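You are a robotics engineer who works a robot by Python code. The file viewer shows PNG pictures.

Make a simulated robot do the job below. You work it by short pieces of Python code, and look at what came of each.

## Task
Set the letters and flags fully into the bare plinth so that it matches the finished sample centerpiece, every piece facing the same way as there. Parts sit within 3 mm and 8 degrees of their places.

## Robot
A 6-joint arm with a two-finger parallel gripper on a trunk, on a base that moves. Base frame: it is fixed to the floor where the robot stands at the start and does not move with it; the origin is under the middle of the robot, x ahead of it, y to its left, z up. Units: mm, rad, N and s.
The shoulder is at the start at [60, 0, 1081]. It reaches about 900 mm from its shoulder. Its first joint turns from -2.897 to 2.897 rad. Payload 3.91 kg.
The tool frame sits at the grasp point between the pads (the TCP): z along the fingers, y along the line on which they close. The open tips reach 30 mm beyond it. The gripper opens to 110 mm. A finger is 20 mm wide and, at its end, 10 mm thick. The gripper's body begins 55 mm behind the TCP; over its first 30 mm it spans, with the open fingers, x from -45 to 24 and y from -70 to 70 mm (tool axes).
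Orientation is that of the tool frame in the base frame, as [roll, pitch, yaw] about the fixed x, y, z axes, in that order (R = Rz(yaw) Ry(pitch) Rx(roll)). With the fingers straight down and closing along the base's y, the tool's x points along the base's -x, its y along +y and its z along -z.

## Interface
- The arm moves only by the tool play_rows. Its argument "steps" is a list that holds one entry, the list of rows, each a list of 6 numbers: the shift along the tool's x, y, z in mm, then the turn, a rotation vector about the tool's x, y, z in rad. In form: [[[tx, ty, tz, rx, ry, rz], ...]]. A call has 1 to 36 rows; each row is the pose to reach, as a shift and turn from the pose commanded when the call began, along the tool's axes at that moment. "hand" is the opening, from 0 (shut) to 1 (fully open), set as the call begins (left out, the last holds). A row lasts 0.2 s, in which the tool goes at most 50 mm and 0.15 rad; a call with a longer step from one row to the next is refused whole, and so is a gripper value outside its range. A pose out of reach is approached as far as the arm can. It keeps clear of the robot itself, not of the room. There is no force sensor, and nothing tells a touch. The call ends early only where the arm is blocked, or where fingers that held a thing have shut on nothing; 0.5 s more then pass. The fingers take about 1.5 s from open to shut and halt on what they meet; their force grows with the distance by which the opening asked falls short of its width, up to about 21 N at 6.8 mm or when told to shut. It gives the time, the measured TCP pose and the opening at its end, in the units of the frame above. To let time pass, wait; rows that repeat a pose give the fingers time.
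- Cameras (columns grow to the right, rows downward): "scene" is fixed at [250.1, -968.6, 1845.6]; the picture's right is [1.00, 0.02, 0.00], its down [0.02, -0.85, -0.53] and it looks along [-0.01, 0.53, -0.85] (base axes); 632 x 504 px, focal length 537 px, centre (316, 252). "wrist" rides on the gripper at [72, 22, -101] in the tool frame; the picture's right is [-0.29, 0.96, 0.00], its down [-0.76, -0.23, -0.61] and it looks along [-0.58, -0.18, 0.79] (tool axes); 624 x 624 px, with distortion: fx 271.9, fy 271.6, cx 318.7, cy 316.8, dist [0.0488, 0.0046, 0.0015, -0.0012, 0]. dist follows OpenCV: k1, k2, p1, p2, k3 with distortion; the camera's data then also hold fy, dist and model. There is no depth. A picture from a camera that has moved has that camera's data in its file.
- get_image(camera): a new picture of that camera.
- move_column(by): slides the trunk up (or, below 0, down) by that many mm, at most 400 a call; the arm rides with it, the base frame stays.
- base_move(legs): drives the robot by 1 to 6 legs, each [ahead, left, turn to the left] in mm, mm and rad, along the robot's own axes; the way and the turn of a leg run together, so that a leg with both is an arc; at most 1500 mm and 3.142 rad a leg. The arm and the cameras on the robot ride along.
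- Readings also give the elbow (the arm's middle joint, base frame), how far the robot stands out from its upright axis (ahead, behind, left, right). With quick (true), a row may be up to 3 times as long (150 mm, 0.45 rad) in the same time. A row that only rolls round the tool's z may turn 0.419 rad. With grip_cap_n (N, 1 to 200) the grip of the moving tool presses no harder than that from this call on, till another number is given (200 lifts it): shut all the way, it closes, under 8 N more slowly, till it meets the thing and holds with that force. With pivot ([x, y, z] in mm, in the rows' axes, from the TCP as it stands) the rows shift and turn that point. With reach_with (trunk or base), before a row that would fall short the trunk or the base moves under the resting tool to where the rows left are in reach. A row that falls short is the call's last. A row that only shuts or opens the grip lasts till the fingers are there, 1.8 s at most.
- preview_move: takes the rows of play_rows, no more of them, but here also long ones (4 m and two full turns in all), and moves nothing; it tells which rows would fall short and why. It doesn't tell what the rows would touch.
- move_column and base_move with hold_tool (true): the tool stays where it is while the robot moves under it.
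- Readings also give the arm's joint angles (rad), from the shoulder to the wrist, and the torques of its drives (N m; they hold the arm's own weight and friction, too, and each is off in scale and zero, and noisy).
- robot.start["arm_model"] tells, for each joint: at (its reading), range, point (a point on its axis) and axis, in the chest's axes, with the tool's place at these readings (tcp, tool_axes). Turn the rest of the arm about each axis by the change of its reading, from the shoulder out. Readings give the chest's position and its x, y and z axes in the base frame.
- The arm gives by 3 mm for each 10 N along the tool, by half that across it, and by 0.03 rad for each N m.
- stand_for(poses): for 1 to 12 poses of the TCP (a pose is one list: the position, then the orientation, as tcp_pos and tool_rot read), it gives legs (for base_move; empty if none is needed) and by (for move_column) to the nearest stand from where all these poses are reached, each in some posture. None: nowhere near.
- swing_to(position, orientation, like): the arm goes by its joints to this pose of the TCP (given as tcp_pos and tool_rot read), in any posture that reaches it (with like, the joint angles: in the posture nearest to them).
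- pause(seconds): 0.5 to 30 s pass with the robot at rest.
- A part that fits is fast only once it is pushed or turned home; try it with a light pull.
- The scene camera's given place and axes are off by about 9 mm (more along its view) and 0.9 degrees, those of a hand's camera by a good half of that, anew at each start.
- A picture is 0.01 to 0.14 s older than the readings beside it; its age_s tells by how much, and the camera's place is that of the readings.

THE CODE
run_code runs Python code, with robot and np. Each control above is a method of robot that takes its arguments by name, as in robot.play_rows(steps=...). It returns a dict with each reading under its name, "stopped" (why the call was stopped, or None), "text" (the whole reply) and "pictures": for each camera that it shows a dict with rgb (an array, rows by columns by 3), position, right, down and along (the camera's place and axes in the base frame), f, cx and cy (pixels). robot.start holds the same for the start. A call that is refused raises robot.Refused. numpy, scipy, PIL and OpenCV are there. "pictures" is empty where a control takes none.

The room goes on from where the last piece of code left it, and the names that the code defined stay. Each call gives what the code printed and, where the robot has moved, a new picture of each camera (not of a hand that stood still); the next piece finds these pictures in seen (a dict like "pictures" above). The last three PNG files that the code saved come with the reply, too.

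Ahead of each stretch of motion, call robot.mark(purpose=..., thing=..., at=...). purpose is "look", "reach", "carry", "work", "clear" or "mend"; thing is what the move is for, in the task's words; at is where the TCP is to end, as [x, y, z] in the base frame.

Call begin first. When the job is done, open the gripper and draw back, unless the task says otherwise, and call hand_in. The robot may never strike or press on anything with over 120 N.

Request:
begin()

```text
The code runs in /workdir/runs/start0.
time_s: 0.0
tcp_pos: [-151.1, -348.4, 1158.5]
tool_rot: [3.14, -0.002, 3.141]
width: 110.1
joint angles: [2.115, 0.295, 0.0, 1.405, 0.0, 1.442, -2.115]
joint torques: [-0.65, -10.1, -0.05, -7.92, -0.05, -0.13, -0.02]
elbow: [18.2, -66.9, 1437.3]
trunk travel left (down, up): [-521.0, 69.0]
robot x, y, heading: [-1.8, -0.2, 0.001]
stands out: [296.0, 296.0, 296.0, 418.0]
chest position: [-1.0, -1.3, 1081.1]
chest axes: [[1.0, 0.0, 0.0007], [0.0, 1.0, 0.0002], [-0.0007, -0.0002, 1.0]]
at 0 s; pictures: scene, wrist
```

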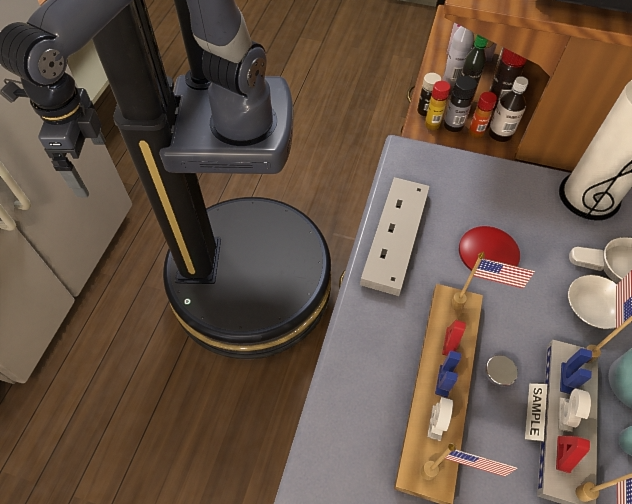

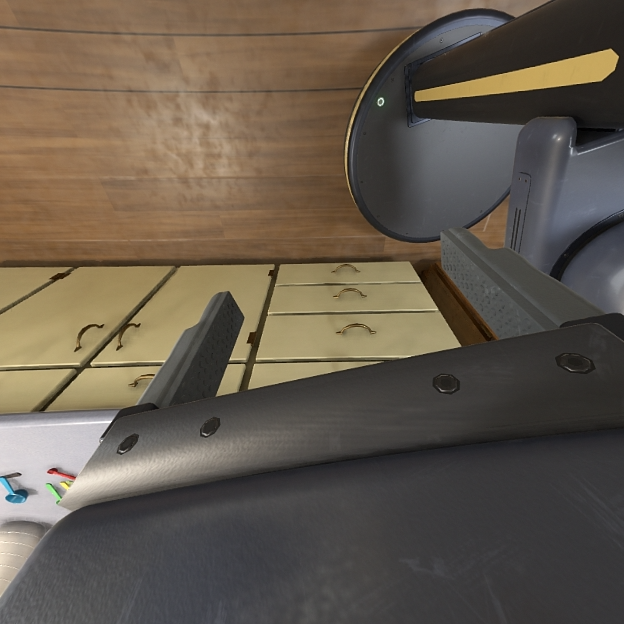

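```python
from PIL import Image
import json
s=robot.start
for k,v in s.items():
    if k!='pictures': print(k, v)
for c,p in s['pictures'].items():
    print(c,{k:v for k,v in p.items() if k!='rgb'})
im=Image.fromarray(s['pictures']['scene']['rgb'])
im.crop((340,150,632,504)).resize((292*4,354*4),Image.LANCZOS).save('a.png')
```

```text
stopped None
text time_s: 0.0
tcp_pos: [-151.1, -348.4, 1158.5]
tool_rot: [3.14, -0.002, 3.141]
width: 110.1
joint angles: [2.115, 0.295, 0.0, 1.405, 0.0, 1.442, -2.115]
joint torques: [-0.65, -10.1, -0.05, -7.92, -0.05, -0.13, -0.02]
elbow: [18.2, -66.9, 1437.3]
trunk travel left (down, up): [-521.0, 69.0]
robot x, y, heading: [-1.8, -0.2, 0.001]
stands out: [296.0, 296.0, 296.0, 418.0]
chest position: [-1.0, -1.3, 1081.1]
chest axes: [[1.0, 0.0, 0.0007], [0.0, 1.0, 0.0002], [-0.0007, -0.0002, 1.0]]
time_s 0.0
tcp_pos [-151.1, -348.4, 1158.5]
tool_rot [3.14, -0.002, 3.141]
width 110.1
joint angles [2.115, 0.295, 0.0, 1.405, 0.0, 1.442, -2.115]
joint torques [-0.65, -10.1, -0.05, -7.92, -0.05, -0.13, -0.02]
elbow [18.2, -66.9, 1437.3]
trunk travel left (down, up) [-521.0, 69.0]
robot x, y, heading [-1.8, -0.2, 0.001]
stands out [296.0, 296.0, 296.0, 418.0]
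chest position [-1.0, -1.3, 1081.1]
chest axes [[1.0, 0.0, 0.0007], [0.0, 1.0, 0.0002], [-0.0007, -0.0002, 1.0]]
arm_model {'at': [2.11551, 0.29479, 0.0, 1.40464, -0.00017, 1.44199, -2.11534], 'range': [[-2.86234, 2.86234], [-1.46608, 2.05949], [0.0, 0.0], [0.03491, 2.6529], [-2.86234, 2.86234], [-2.00713, 2.00713], [-3.00197, 3.00197]], 'point': [[60.6, 0.2, -165.5], [60.8, 0.3, 0.1], [44.4, -26.8, 104.6], [21.1, -65.5, 357.2], [-32.2, -153.5, 313.7], [-149.6, -347.3, 284.5], [-149.7, -347.3, 214.5]], 'axis': [[-0.0007, -0.0002, -1.0], [0.8553, -0.5181, -0.0005], [0.0, 0.0, 0.0], [0.8553, -0.5181, -0.0005], [-0.5139, -0.8483, -0.1277], [0.8553, -0.5181, -0.0006], [-0.0008, -0.0003, -1.0]], 'slides': [False, False, False, False, False, False, False], 'tcp': [-149.8, -347.3, 79.5], 'tool_axes': [[-1.0, 0.0001, 0.0008], [0.0001, 1.0, -0.0003], [-0.0008, -0.0003, -1.0]]}
scene {'position': array([ 250.1, -968.6, 1845.6]), 'right': array([0.9998, 0.0207, 0.    ]), 'down': array([ 0.0175, -0.8454, -0.5338]), 'along': array([-0.011 ,  0.5337, -0.8456]), 'f': 536.7, 'cx': 316.0, 'cy': 252.0, 'age_s': 0.071}
wrist {'position': array([-223.2, -326.1, 1260.4]), 'right': array([ 2.921e-01,  9.563e-01, -1.000e-04]), 'down': array([ 0.7598, -0.232 ,  0.6074]), 'along': array([ 0.5808, -0.1776, -0.7944]), 'f': 271.9, 'cx': 318.7, 'cy': 316.8, 'fy': 271.6, 'dist': array([ 0.0488,  0.0046,  0.0015, -0.0012,  0.    ]), 'model': 'radial', 'age_s': 0.03}
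at 0 s; pictures: a.png
```

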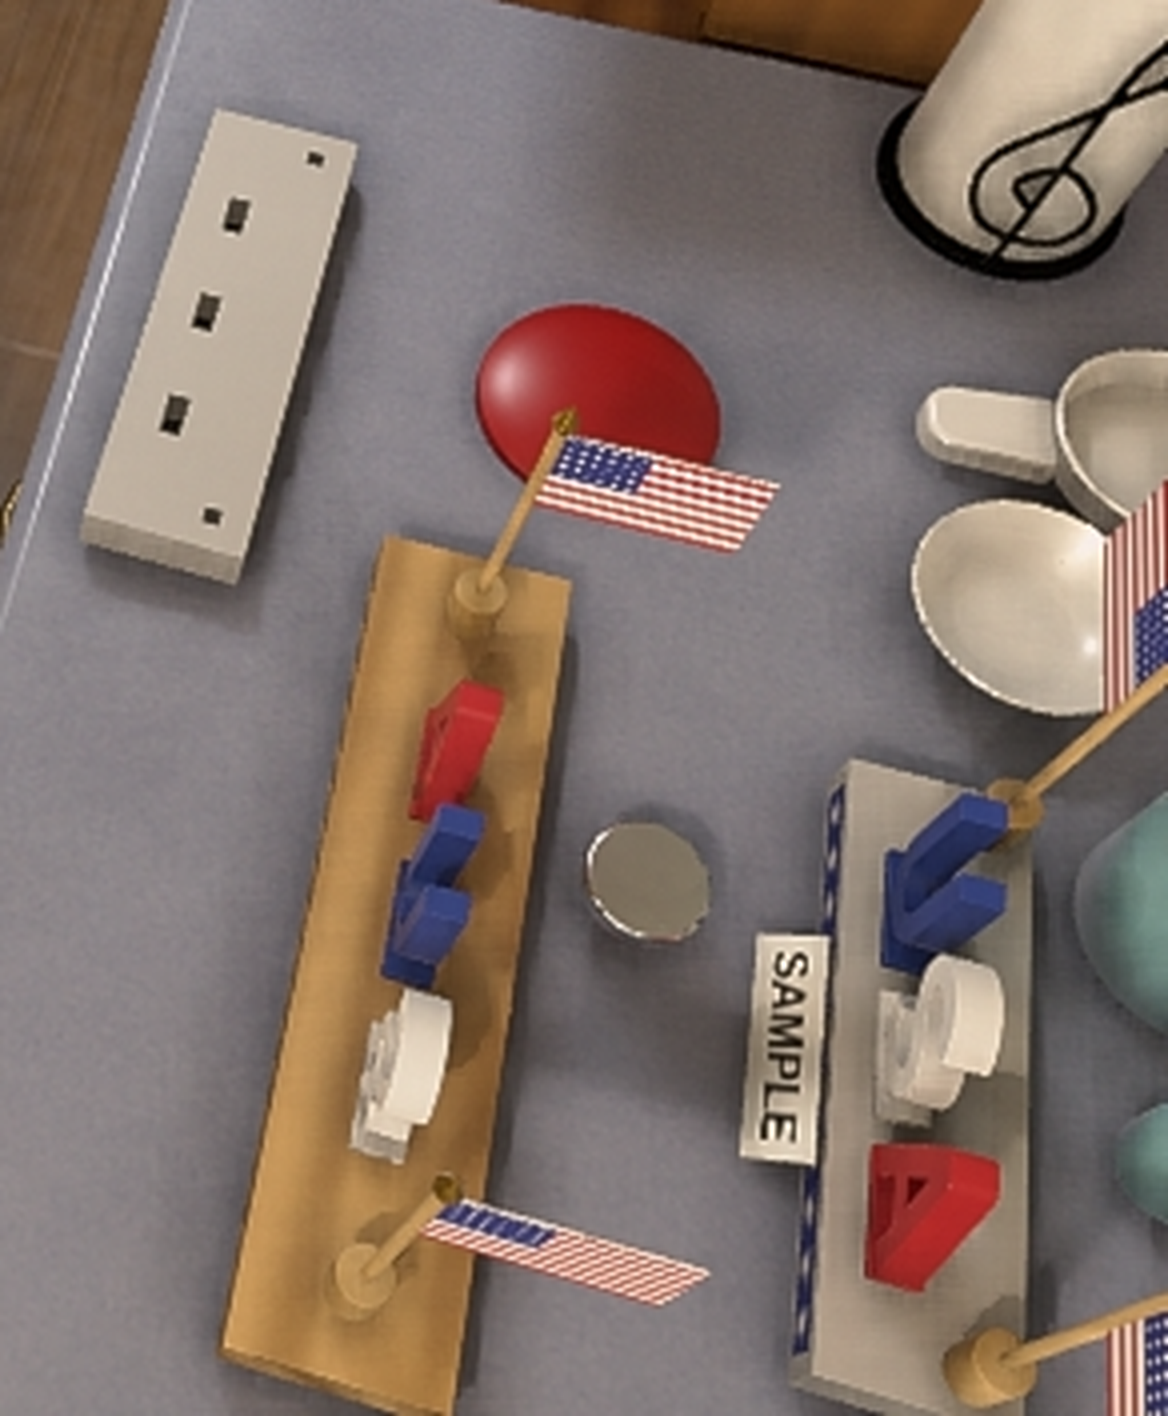

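```python
import cv2
from scipy.spatial.transform import Rotation as Rot
np.set_printoptions(precision=3,suppress=True)
def cam_R(p): return np.array([p['right'],p['down'],p['along']]).T
def ray(p,u,v):
    if 'dist' in p:
        K=np.array([[p['f'],0,p['cx']],[0,p['fy'],p['cy']],[0,0,1]])
        x,y=cv2.undistortPoints(np.array([[[u,v]]],float),K,np.array(p['dist']))[0,0]
    else:
        x,y=(u-p['cx'])/p['f'],(v-p['cy'])/p['f']
    d=cam_R(p)@np.array([x,y,1.]); return np.array(p['position']),d/np.linalg.norm(d)
def onz(p,u,v,z):
    o,d=ray(p,u,v); return o+d*(z-o[2])/d[2]
def proj(p,P):
    P=np.atleast_2d(np.array(P,float)); c=(P-p['position'])@cam_R(p)
    if 'dist' in p:
        K=np.array([[p['f'],0,p['cx']],[0,p['fy'],p['cy']],[0,0,1]])
        return cv2.projectPoints(c,np.zeros(3),np.zeros(3),K,np.array(p['dist']))[0][:,0]
    return np.c_[c[:,0]/c[:,2]*p['f']+p['cx'],c[:,1]/c[:,2]*p['f']+p['cy']]
S0=robot.start['pictures']['scene']
def c2p(x,y): return 340+x/4-0.375,150+y/4-0.375
pts={'pl_a':(218,110),'pl_b':(357,145),'pl_c':(243,556),'pl_d':(84,513),'h1':(236,215),'h2':(206,311),'h3':(174,413),'f1':(315,158),'f2':(212,516),
'rack_a':(386,537),'rack_b':(571,580),'rack_d':(221,1350),'flag1':(480,597),'flag2':(364,1275),'samp_a':(850,760),'samp_d':(808,1378),'edge1':(185,0),'edge2':(0,620)}
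for z in (850,900,950):
    print(z)
    for k,v in pts.items(): print(' ',k,onz(S0,*c2p(*v),z))
def crop(p,box,s,name):
    im=Image.fromarray(p['rgb']).crop(box); im=im.resize((im.width*s,im.height*s),Image.BICUBIC); im.save(name)
crop(S0,(520,290,632,504),7,'a.png')
crop(S0,(390,240,540,504),6,'b.png')
```

```text
850
  pl_a [ 420.647 -123.38   850.   ]
  pl_b [ 501.754 -148.697  850.   ]
  pl_c [ 416.45  -427.625  850.   ]
  pl_d [ 333.481 -403.391  850.   ]
  h1 [ 426.599 -202.479  850.   ]
  h2 [ 405.477 -270.94   850.   ]
  h3 [ 384.271 -339.45   850.   ]
  f1 [ 475.98  -159.105  850.   ]
  f2 [ 401.493 -403.814  850.   ]
  rack_a [ 492.747 -414.656  850.   ]
  rack_b [ 586.817 -438.311  850.   ]
  rack_d [ 382.545 -815.147  850.   ]
  flag1 [ 538.086 -449.273  850.   ]
  flag2 [ 446.803 -783.436  850.   ]
  samp_a [ 710.916 -536.544  850.   ]
  samp_d [ 632.429 -821.048  850.   ]
  edge1 [405.146 -34.74  850.   ]
  edge2 [ 288.603 -467.754  850.   ]
900
  pl_a [ 412.082 -165.827  900.   ]
  pl_b [ 489.115 -189.874  900.   ]
  pl_c [ 408.096 -454.793  900.   ]
  pl_d [ 329.294 -431.776  900.   ]
  h1 [ 417.735 -240.954  900.   ]
  h2 [ 397.673 -305.977  900.   ]
  h3 [ 377.532 -371.046  900.   ]
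  f1 [ 464.637 -199.759  900.   ]
  f2 [ 393.89  -432.178  900.   ]
  rack_a [ 480.561 -442.476  900.   ]
  rack_b [ 569.907 -464.943  900.   ]
  rack_d [ 375.893 -822.854  900.   ]
  flag1 [ 523.623 -475.354  900.   ]
  flag2 [ 436.925 -792.735  900.   ]
  samp_a [ 687.773 -558.242  900.   ]
  samp_d [ 613.228 -828.458  900.   ]
  edge1 [397.36 -81.64 900.  ]
  edge2 [ 286.669 -492.907  900.   ]
950
  pl_a [ 403.517 -208.275  950.   ]
  pl_b [ 476.477 -231.05   950.   ]
  pl_c [ 399.741 -481.962  950.   ]
  pl_d [ 325.106 -460.161  950.   ]
  h1 [ 408.871 -279.43   950.   ]
  h2 [ 389.87  -341.014  950.   ]
  h3 [ 370.794 -402.643  950.   ]
  f1 [ 453.293 -240.413  950.   ]
  f2 [ 386.287 -460.542  950.   ]
  rack_a [ 468.375 -470.295  950.   ]
  rack_b [ 552.996 -491.574  950.   ]
  rack_d [ 369.242 -830.56   950.   ]
  flag1 [ 509.16  -501.435  950.   ]
  flag2 [ 427.046 -802.034  950.   ]
  samp_a [ 664.631 -579.941  950.   ]
  samp_d [ 594.027 -835.869  950.   ]
  edge1 [ 389.573 -128.539  950.   ]
  edge2 [ 284.736 -518.06   950.   ]
at 0 s; pictures: a.png, b.png
```

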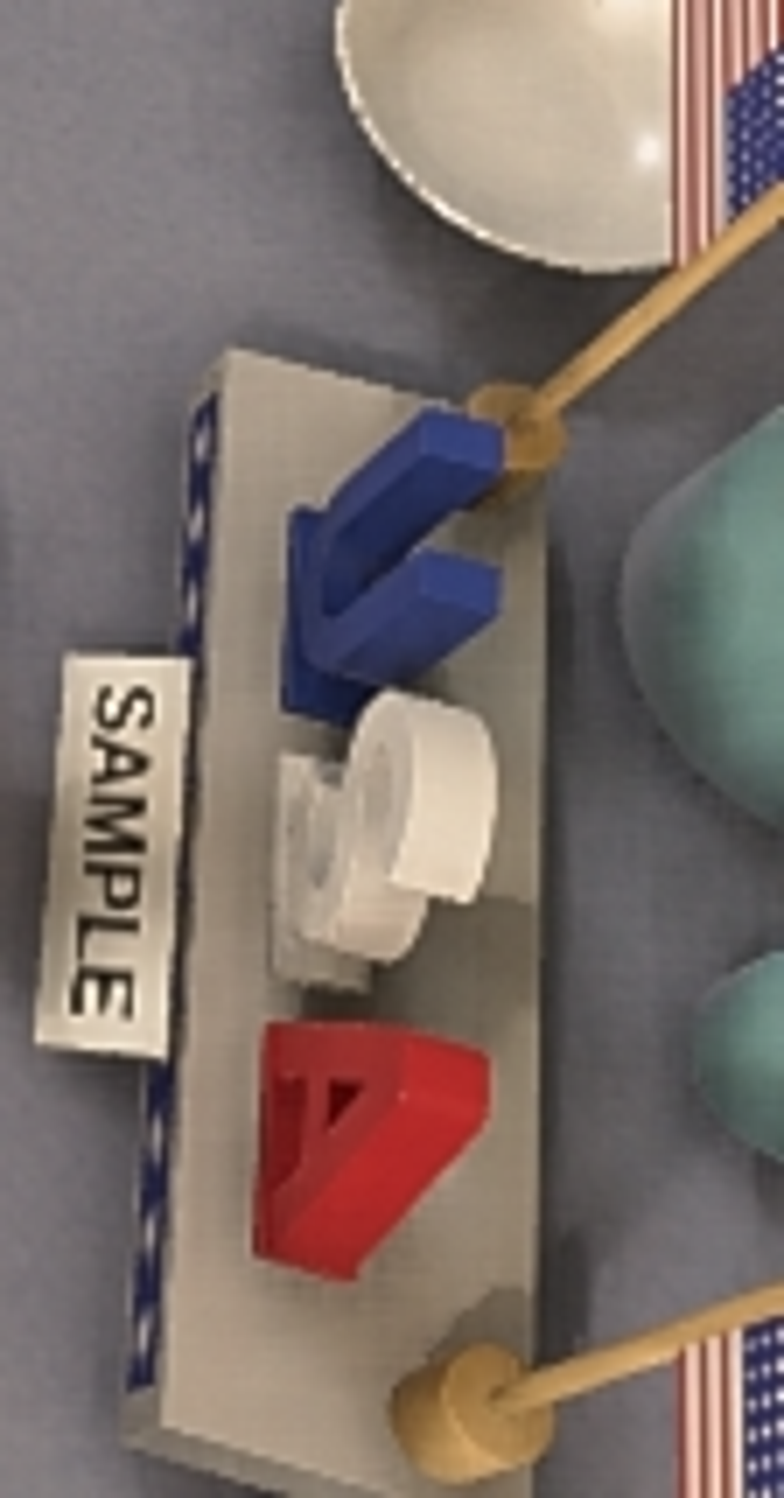

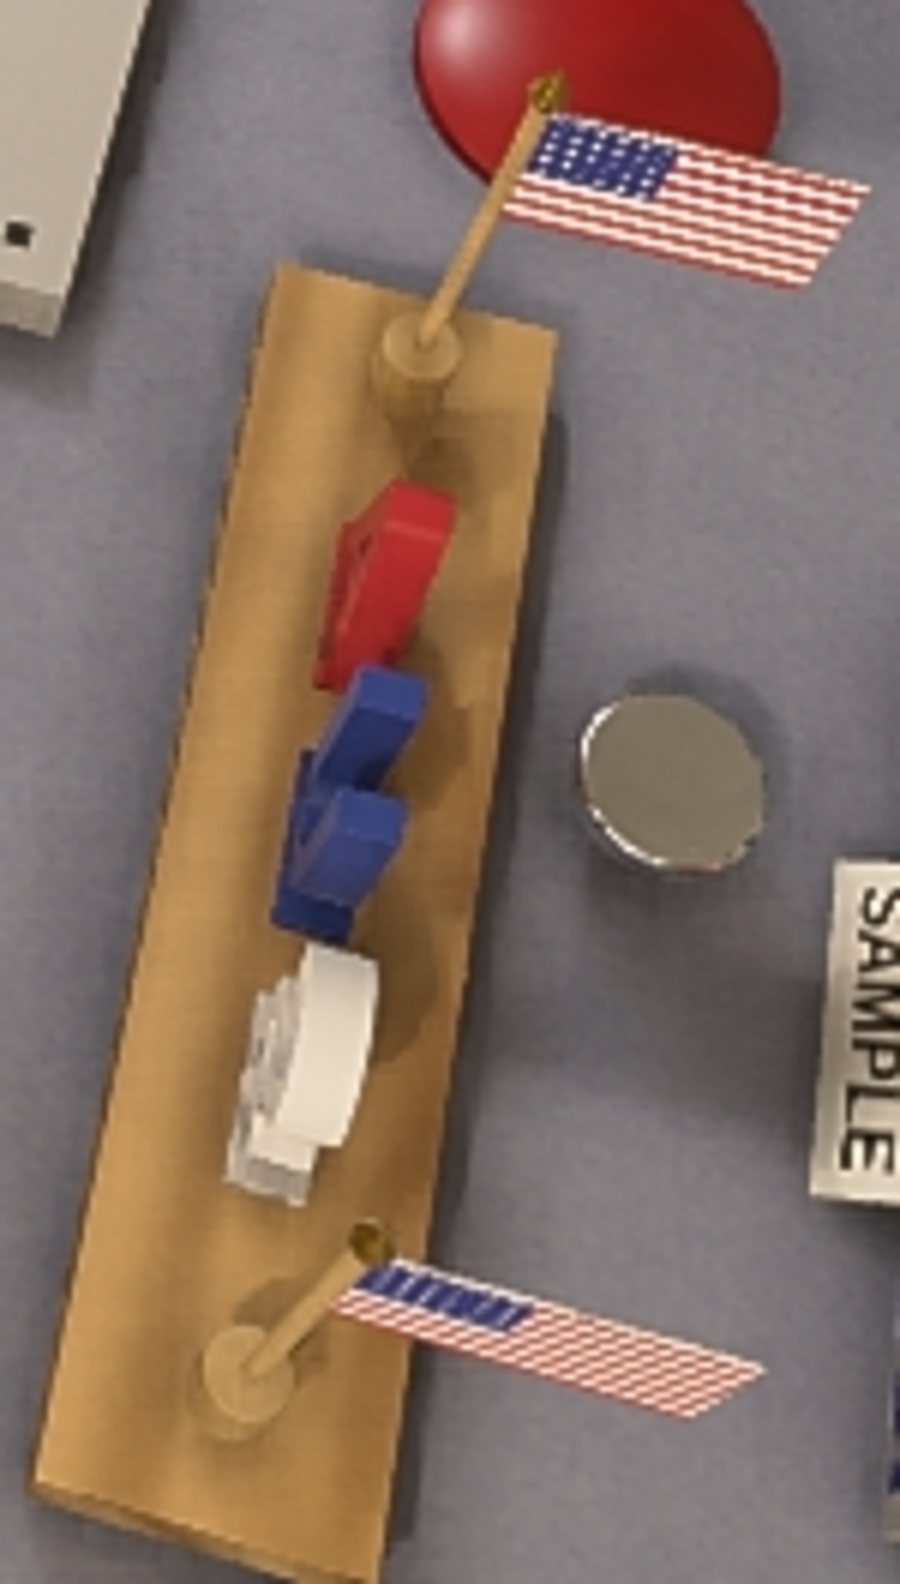

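```python
W0=robot.start['pictures']['wrist']
crop(W0,(0,380,160,540),6,'a.png')
crop(S0,(260,120,420,504),4,'b.png')
for uv in [(130,205),(75,298),(22,380)]: print(onz(S0,*uv,0))
print(W0['rgb'][405:435,20].mean(1), W0['rgb'][405:435,90].mean(1))
for r in (160,220,300,400,480):
    u=int(388-(r-137)*113/367); print(r,u-5,S0['rgb'][r,u-5:u+12].mean(1).round())
```

```text
[-579.36   418.879    0.   ]
[-699.151  -32.816   -0.   ]
[-801.799 -360.163   -0.   ]
[133.    130.    128.333 123.667 122.    115.667 121.    122.667  83.667
  94.667 121.    121.667 122.667 126.333 131.    143.667 162.    173.
 192.    196.    205.333 222.333 208.    201.333 208.    207.333 209.667
 209.    205.    209.   ] [116.    109.667 105.    108.    106.667  77.667 100.667 118.667 121.667
 124.333 124.    131.667 152.    167.667 176.333 185.    196.    245.
 233.333 201.667 198.333 195.    198.    198.    198.333 194.667 195.
 197.667 195.    196.667]
160 375 [ 83.  80.  76.  80. 130. 143. 143. 146. 170. 176. 150. 150. 150. 154.
 153. 153. 152.]
220 357 [ 90.  89.  92.  89. 132. 136. 133. 133. 181. 211. 142. 138. 143. 140.
 138. 137. 133.]
300 332 [ 50.  62.  65.  70. 112. 129. 129. 135. 138. 154. 158. 139. 142. 142.
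 140. 140. 141.]
400 302 [ 66.  66.  64.  87. 136. 136. 141. 141. 142. 142. 142. 141. 141. 142.
 142. 139. 141.]
480 277 [ 71.  72.  67.  69. 143. 134. 139. 142. 142. 142. 142. 140. 139. 139.
 140. 141. 141.]
at 0 s; pictures: a.png, b.png
```

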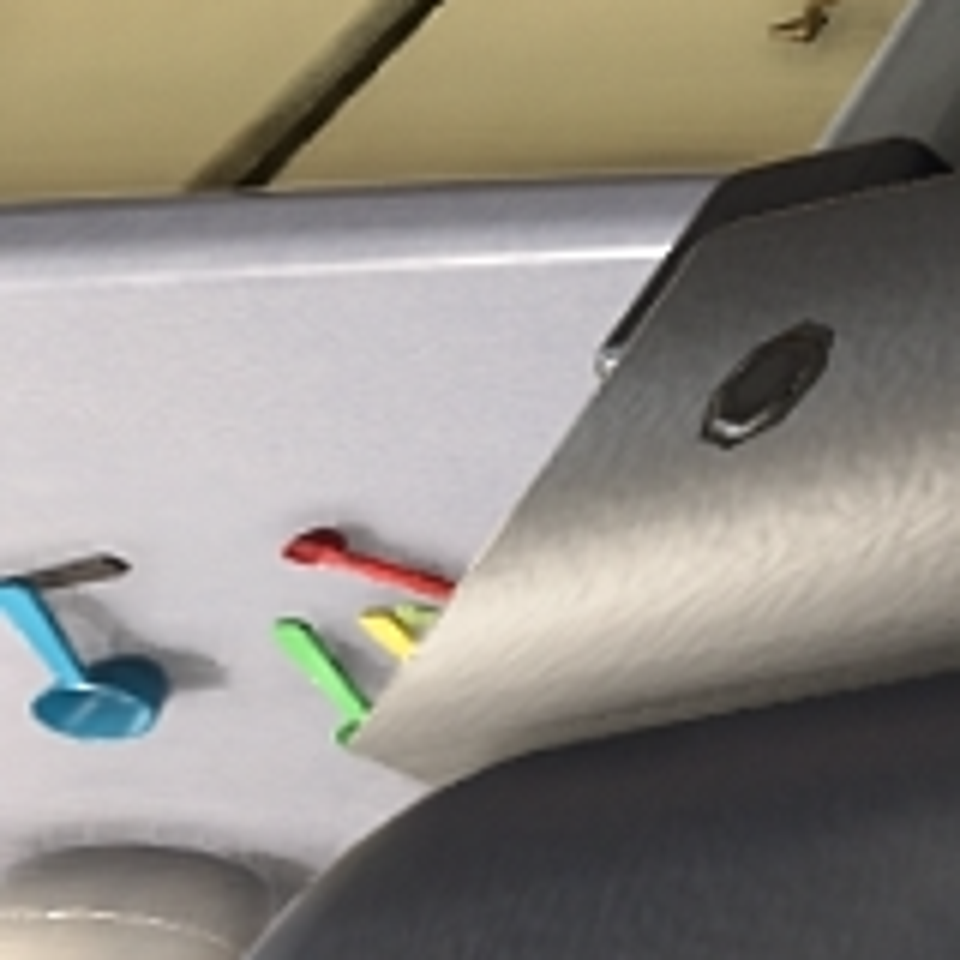

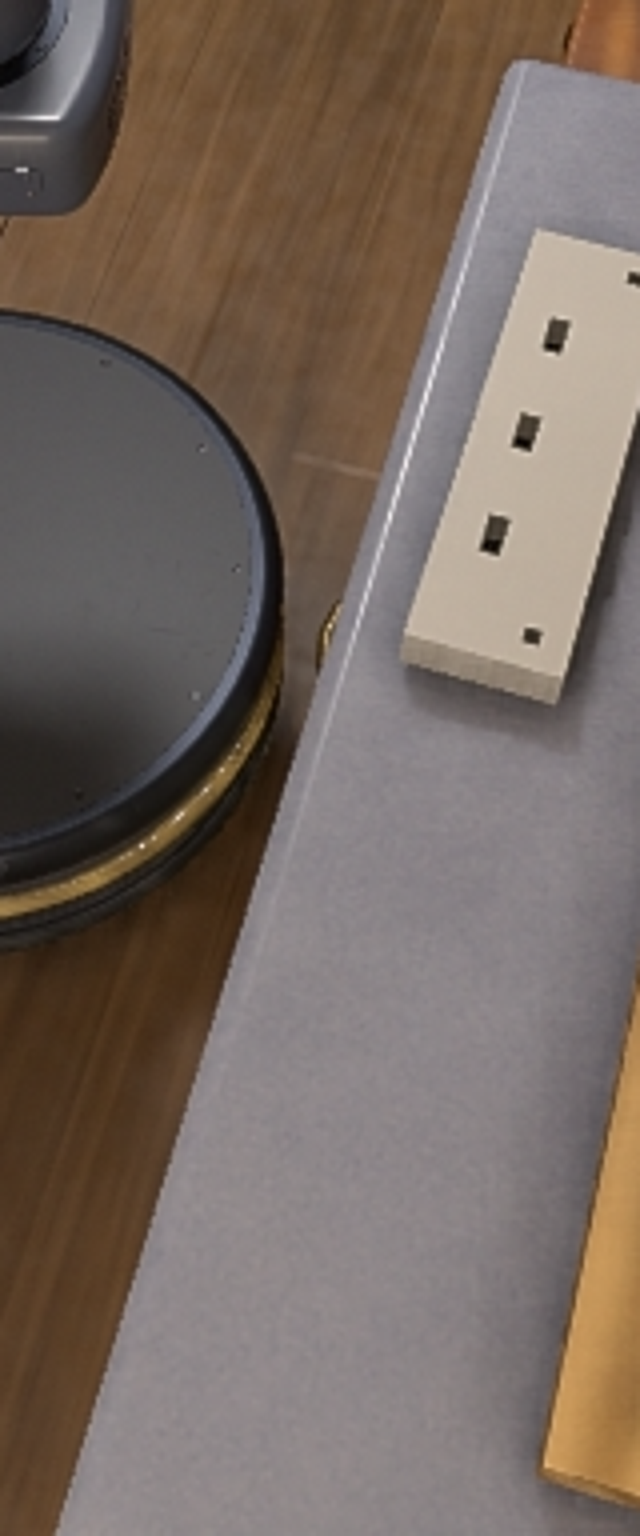

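```python
for z in (800,850,900,950):
    a=onz(S0,383.6,160,z); b=onz(S0,341.6,300,z); t=(a-b)/np.linalg.norm(a-b); n=np.array([t[1],-t[0],0])
    c=onz(W0,20,426,z); d=onz(W0,90,422.4,z)
    print(z,a,b,n,a@n,c,d,c@n,d@n)
a=onz(S0,378.6,160,880); b=onz(S0,280.5,480,880); t=(a-b)/np.linalg.norm(a-b); print(np.degrees(np.arctan2(-t[0],t[1])), a@np.array([t[1],-t[0],0]))
```

```text
800 [405.297 -24.043 800.   ] [ 294.875 -431.277  800.   ] [ 0.965 -0.262  0.   ] 397.4642234431539 [  236.183 -1338.67    800.   ] [  284.942 -1162.317   800.   ] 578.2861855749288 579.1938694146232
850 [397.876 -69.211 850.   ] [ 292.733 -456.971  850.   ] [ 0.965 -0.262  0.   ] 402.1220859176303 [  186.294 -1228.704   850.   ] [  229.757 -1071.503   850.   ] 501.3567928432167 502.16590111387393
900 [ 390.454 -114.379  900.   ] [ 290.592 -482.666  900.   ] [ 0.965 -0.262  0.   ] 406.77994839210663 [  136.404 -1118.737   900.   ] [ 174.573 -980.689  900.   ] 424.4274001115044 425.13793281312456
950 [ 383.033 -159.547  950.   ] [ 288.451 -508.36   950.   ] [ 0.965 -0.262  0.   ] 411.43781086658316 [   86.514 -1008.771   950.   ] [ 119.388 -889.875  950.   ] 347.4980073797926 348.1099645123754
-15.169877478102187 393.4705070988081
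at 0 s; pictures: none, as the robot has not moved
```

```python
TH=np.radians(-15.2); N=np.array([np.cos(TH),np.sin(TH),0]); T=np.array([-np.sin(TH),np.cos(TH),0]); Z=np.array([0,0,1.])
def P(n,t,z): return n*N+t*T+z*Z
def ntz(p): p=np.array(p); return np.stack([p@N,p@T,p@Z],-1)
def vert(p,uv0,z0,uv1):
    b=onz(p,*uv0,z0); zs=np.arange(z0,z0+300,0.5); e=[np.linalg.norm(proj(p,[b[0],b[1],z])[0]-uv1) for z in zs]; return ntz(b),zs[np.argmin(e)],min(e)
print(vert(S0,c2p(480,597),955,c2p(566,415)),vert(S0,c2p(364,1275),955,c2p(447,1185)))
crop(S0,(0,0,160,220),6,'a.png')
d=P(5,-450,0)
robot.mark(purpose="reach",thing="letter U",at=(np.array(robot.start['tcp_pos'])+d).tolist())
r=robot.base_move(legs=[[d[0],d[1],0]]); print(r['text'])
```

```text
(array([ 622.106, -353.293,  955.   ]), np.float64(1113.0), np.float64(0.8233284627108428)) (array([ 621.682, -663.166,  955.   ]), np.float64(1108.0), np.float64(0.24557602716151095))
time_s: 2.8
tcp_pos: [-268.7, -783.2, 1160.5]
tool_rot: [-3.141, 0.002, 3.139]
width: 110.1
joint angles: [2.117, 0.295, 0.0, 1.405, 0.0, 1.443, -2.117]
joint torques: [-0.98, -9.39, 0.02, -8.04, -0.05, -0.23, -0.03]
elbow: [-94.3, -500.2, 1437.6]
trunk travel left (down, up): [-521.0, 69.0]
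robot x, y, heading: [-113.6, -436.0, -0.006]
stands out: [296.0, 296.0, 296.0, 417.0]
chest position: [-116.5, -436.0, 1080.2]
chest axes: [[1.0, -0.0031, 0.0006], [0.0031, 1.0, -0.0001], [-0.0006, 0.0001, 1.0]]
at 3 s; pictures: scene, wrist, a.png
```

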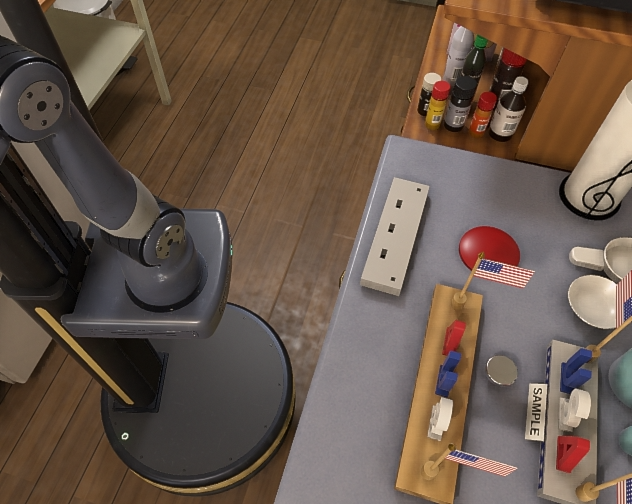

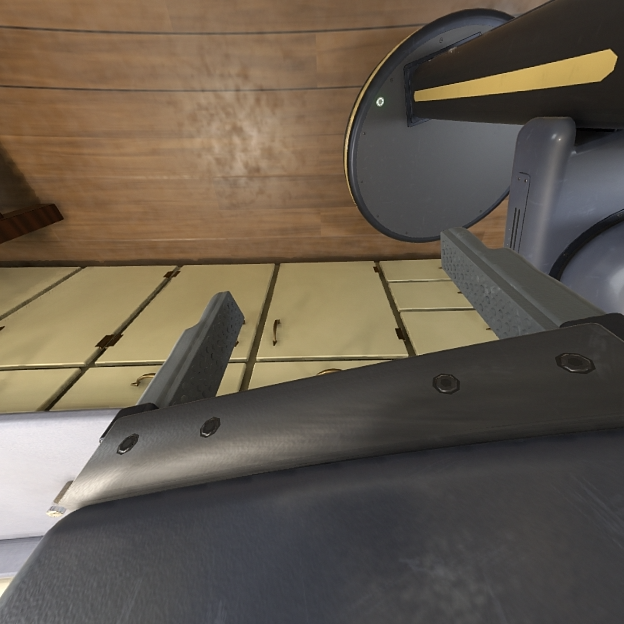

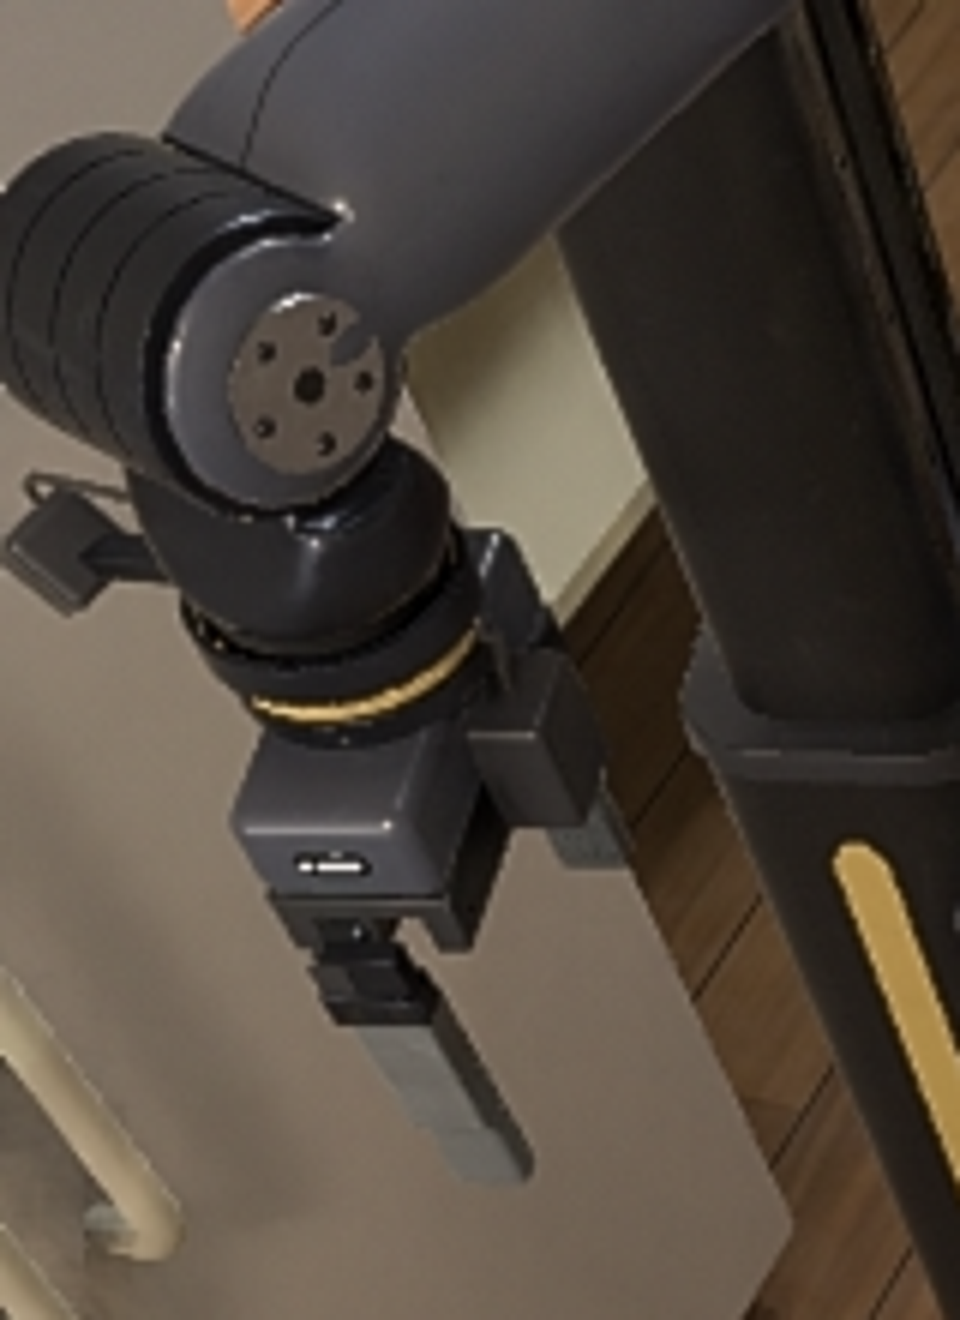

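```python
from scipy.interpolate import CubicSpline
from scipy.spatial.transform import Slerp
def Rdown(a):
    # tool z down; tool x (camera side) points at azimuth a (deg) measured from N toward T
    a=np.radians(a); x=np.cos(a)*N+np.sin(a)*T; z=-Z; return np.array([x,np.cross(z,x),z]).T
def Rof(r): return Rot.from_euler('xyz',r['tool_rot']).as_matrix()
CMD=[np.array(r['tcp_pos']),Rot.from_euler('xyz',[np.pi,0,3.139]).as_matrix()]
LOG=[]
def rounded(pts,rad):
    pts=[np.array(p,float) for p in pts]; out=[pts[0]]
    for i in range(1,len(pts)-1):
        a,b,c=pts[i-1:i+2]; la,lc=np.linalg.norm(a-b),np.linalg.norm(c-b)
        ra=min(rad,la*(1 if i==1 else .5)); rc=min(rad,lc*(1 if i==len(pts)-2 else .5))
        p0=b+(a-b)/la*ra; p2=b+(c-b)/lc*rc
        for s in np.linspace(0,1,20): out.append((1-s)**2*p0+2*s*(1-s)*b+s*s*p2)
    out.append(pts[-1]); out=np.array(out); L=np.r_[0,np.cumsum(np.linalg.norm(np.diff(out,axis=0),axis=1))]
    return out,L
def mkrows(way,R=None,v=35,w=0.13,rad=40,rs=(0,1),nmin=2):
    p0,R0=CMD; R=R0 if R is None else R
    out,L=rounded([p0]+list(way),rad); rv=Rot.from_matrix(R0.T@R).as_rotvec()
    for n in range(nmin,37):
        u=np.linspace(0,1,n+1); vel=np.minimum(1,np.minimum(np.arange(1,n+1),np.arange(n,0,-1))/3.); s=np.r_[0,np.cumsum(vel)]/vel.sum()
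        pp=np.array([np.interp(s*L[-1],L,out[:,k]) for k in range(3)]).T
        f=np.clip((s-rs[0])/(rs[1]-rs[0]),0,1)
        if np.linalg.norm(np.diff(pp,axis=0),axis=1).max()<=v and np.diff(f).max()*np.linalg.norm(rv)<=w: break
    rows=[list(map(float,np.r_[R0.T@(pp[i]-p0),rv*f[i]])) for i in range(1,n+1)]
    return rows,pp[-1],R
def rec(r,name):
    g=robot.get_image(camera='wrist'); g2=robot.get_image(camera='scene')
    LOG.append(dict(name=name,cp=CMD[0].copy(),cR=CMD[1].copy(),p=np.array(r['tcp_pos']),R=Rof(r),r={k:v for k,v in r.items() if k!='pictures'},w=g['pictures']['wrist'],s=g2['pictures']['scene']))
    print(len(LOG)-1,name,'stopped',r['stopped'],'cmd',ntz(CMD[0]),'meas-cmd',ntz(np.array(r['tcp_pos'])-CMD[0]),'rot mrad',ntz(Rot.from_matrix(Rof(r)@CMD[1].T).as_rotvec())*1000,'w',r['width'],'\n q',r['joint angles'],'tau',r['joint torques'],'trunk',r['trunk travel left (down, up)'])
def go(name,way,R=None,hand=None,cap=None,**k):
    rows,p,R=mkrows(way,R,**k); kw={}
    if hand is not None: kw['hand']=hand
    if cap is not None: kw['grip_cap_n']=cap
    r=robot.play_rows(steps=[rows],**kw); CMD[0]=p; CMD[1]=R; print('rows',len(rows)); rec(r,name); return r
print(ntz(CMD[0]))
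way=[P(330,-790,1175),P(550,-520,1170)]
rows,_,_=mkrows(way,Rdown(195),v=45,rad=200)
pv=robot.preview_move(steps=[rows]); print(pv['text'])
```

```text
[ -53.953 -826.251 1160.5  ]
every row is in reach
at 3 s; pictures: scene, wrist
```

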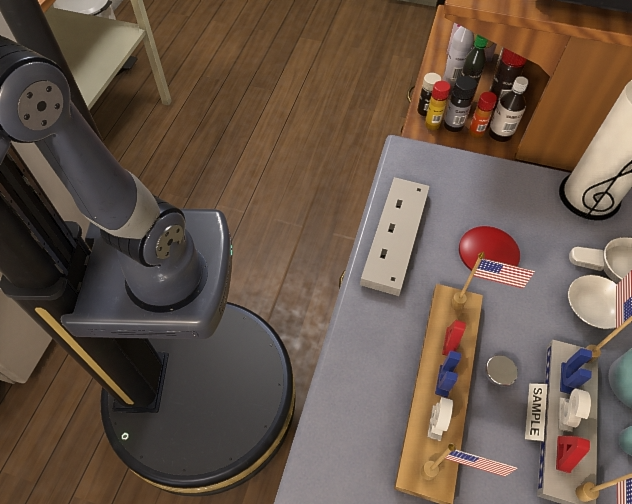

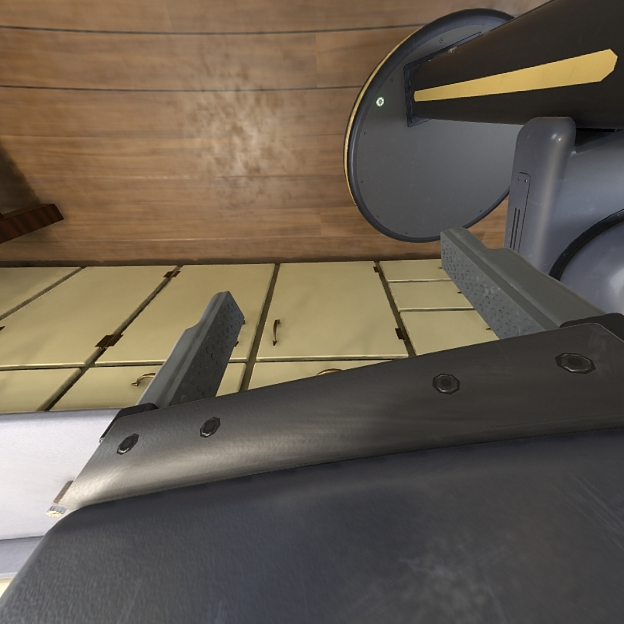

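```python
robot.mark(purpose="reach",thing="letter U",at=way[-1].tolist())
r=go('in1',way,Rdown(200),v=45,rad=200)
```

```text
rows 18
0 in1 stopped None cmd [ 550. -520. 1170.] meas-cmd [ 2.755 -1.829 -0.9  ] rot mrad [ 1.758  2.762 -4.186] w 110.1 
 q [0.436, 0.545, 0.0, 1.038, 0.0, 1.564, -0.52] tau [-0.74, -14.39, -0.14, -7.73, -0.1, -0.2, -0.02] trunk [-521.0, 69.0]
at 7 s; pictures: scene, wrist
```

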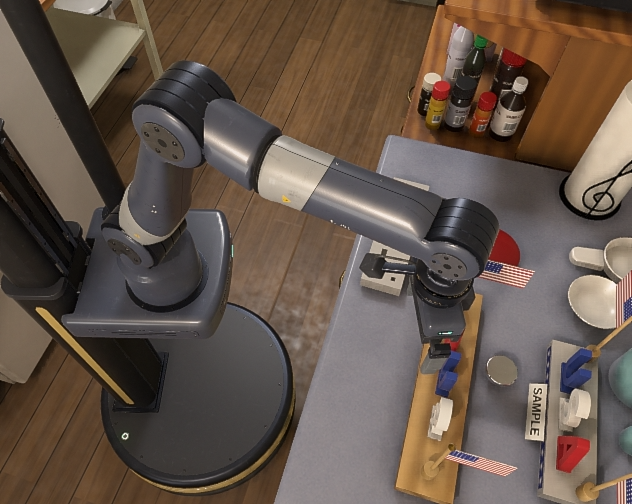

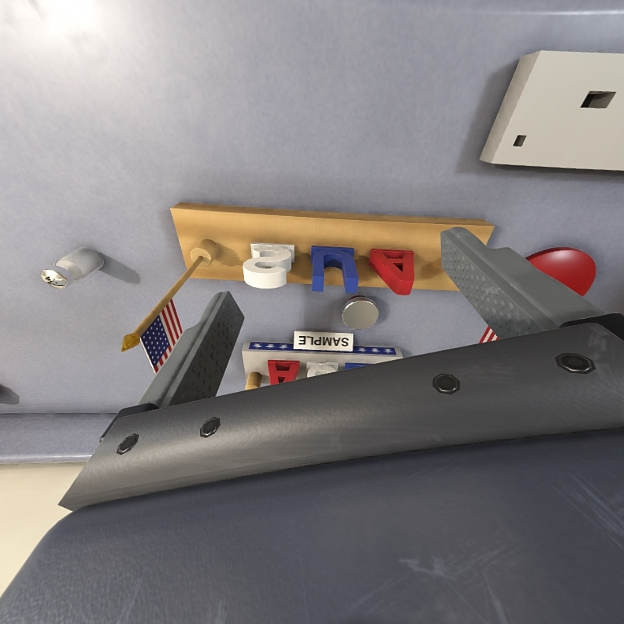

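```python
w=LOG[0]['w']
Image.fromarray(w['rgb']).crop((230,225,430,395)).resize((1400,1190),Image.BICUBIC).rotate(180).save('a.png')
crop(w,(470,30,624,184),7,'b.png')
crop(w,(110,190,310,390),6,'c.png')
print({k:v for k,v in w.items() if k!='rgb'})
print((w['position']-LOG[0]['p'])@LOG[0]['R'], LOG[0]['R'].T@cam_R(w))
print(np.abs(w['rgb'].astype(int)-seen['wrist']['rgb']).mean())
```

```text
{'position': array([ 323.8, -632.7, 1270.7]), 'right': array([0.213, 0.977, 0.   ]), 'down': array([ 0.778, -0.17 ,  0.605]), 'along': array([ 0.591, -0.129, -0.796]), 'f': 271.9, 'cx': 318.7, 'cy': 316.8, 'fy': 271.6, 'dist': array([ 0.049,  0.005,  0.002, -0.001,  0.   ]), 'model': 'radial', 'age_s': 0.017}
[  71.516   21.801 -101.401] [[-0.29  -0.761 -0.581]
 [ 0.957 -0.23  -0.177]
 [ 0.002 -0.607  0.794]]
9.78793077470962
at 7 s; pictures: a.png, b.png, c.png
```

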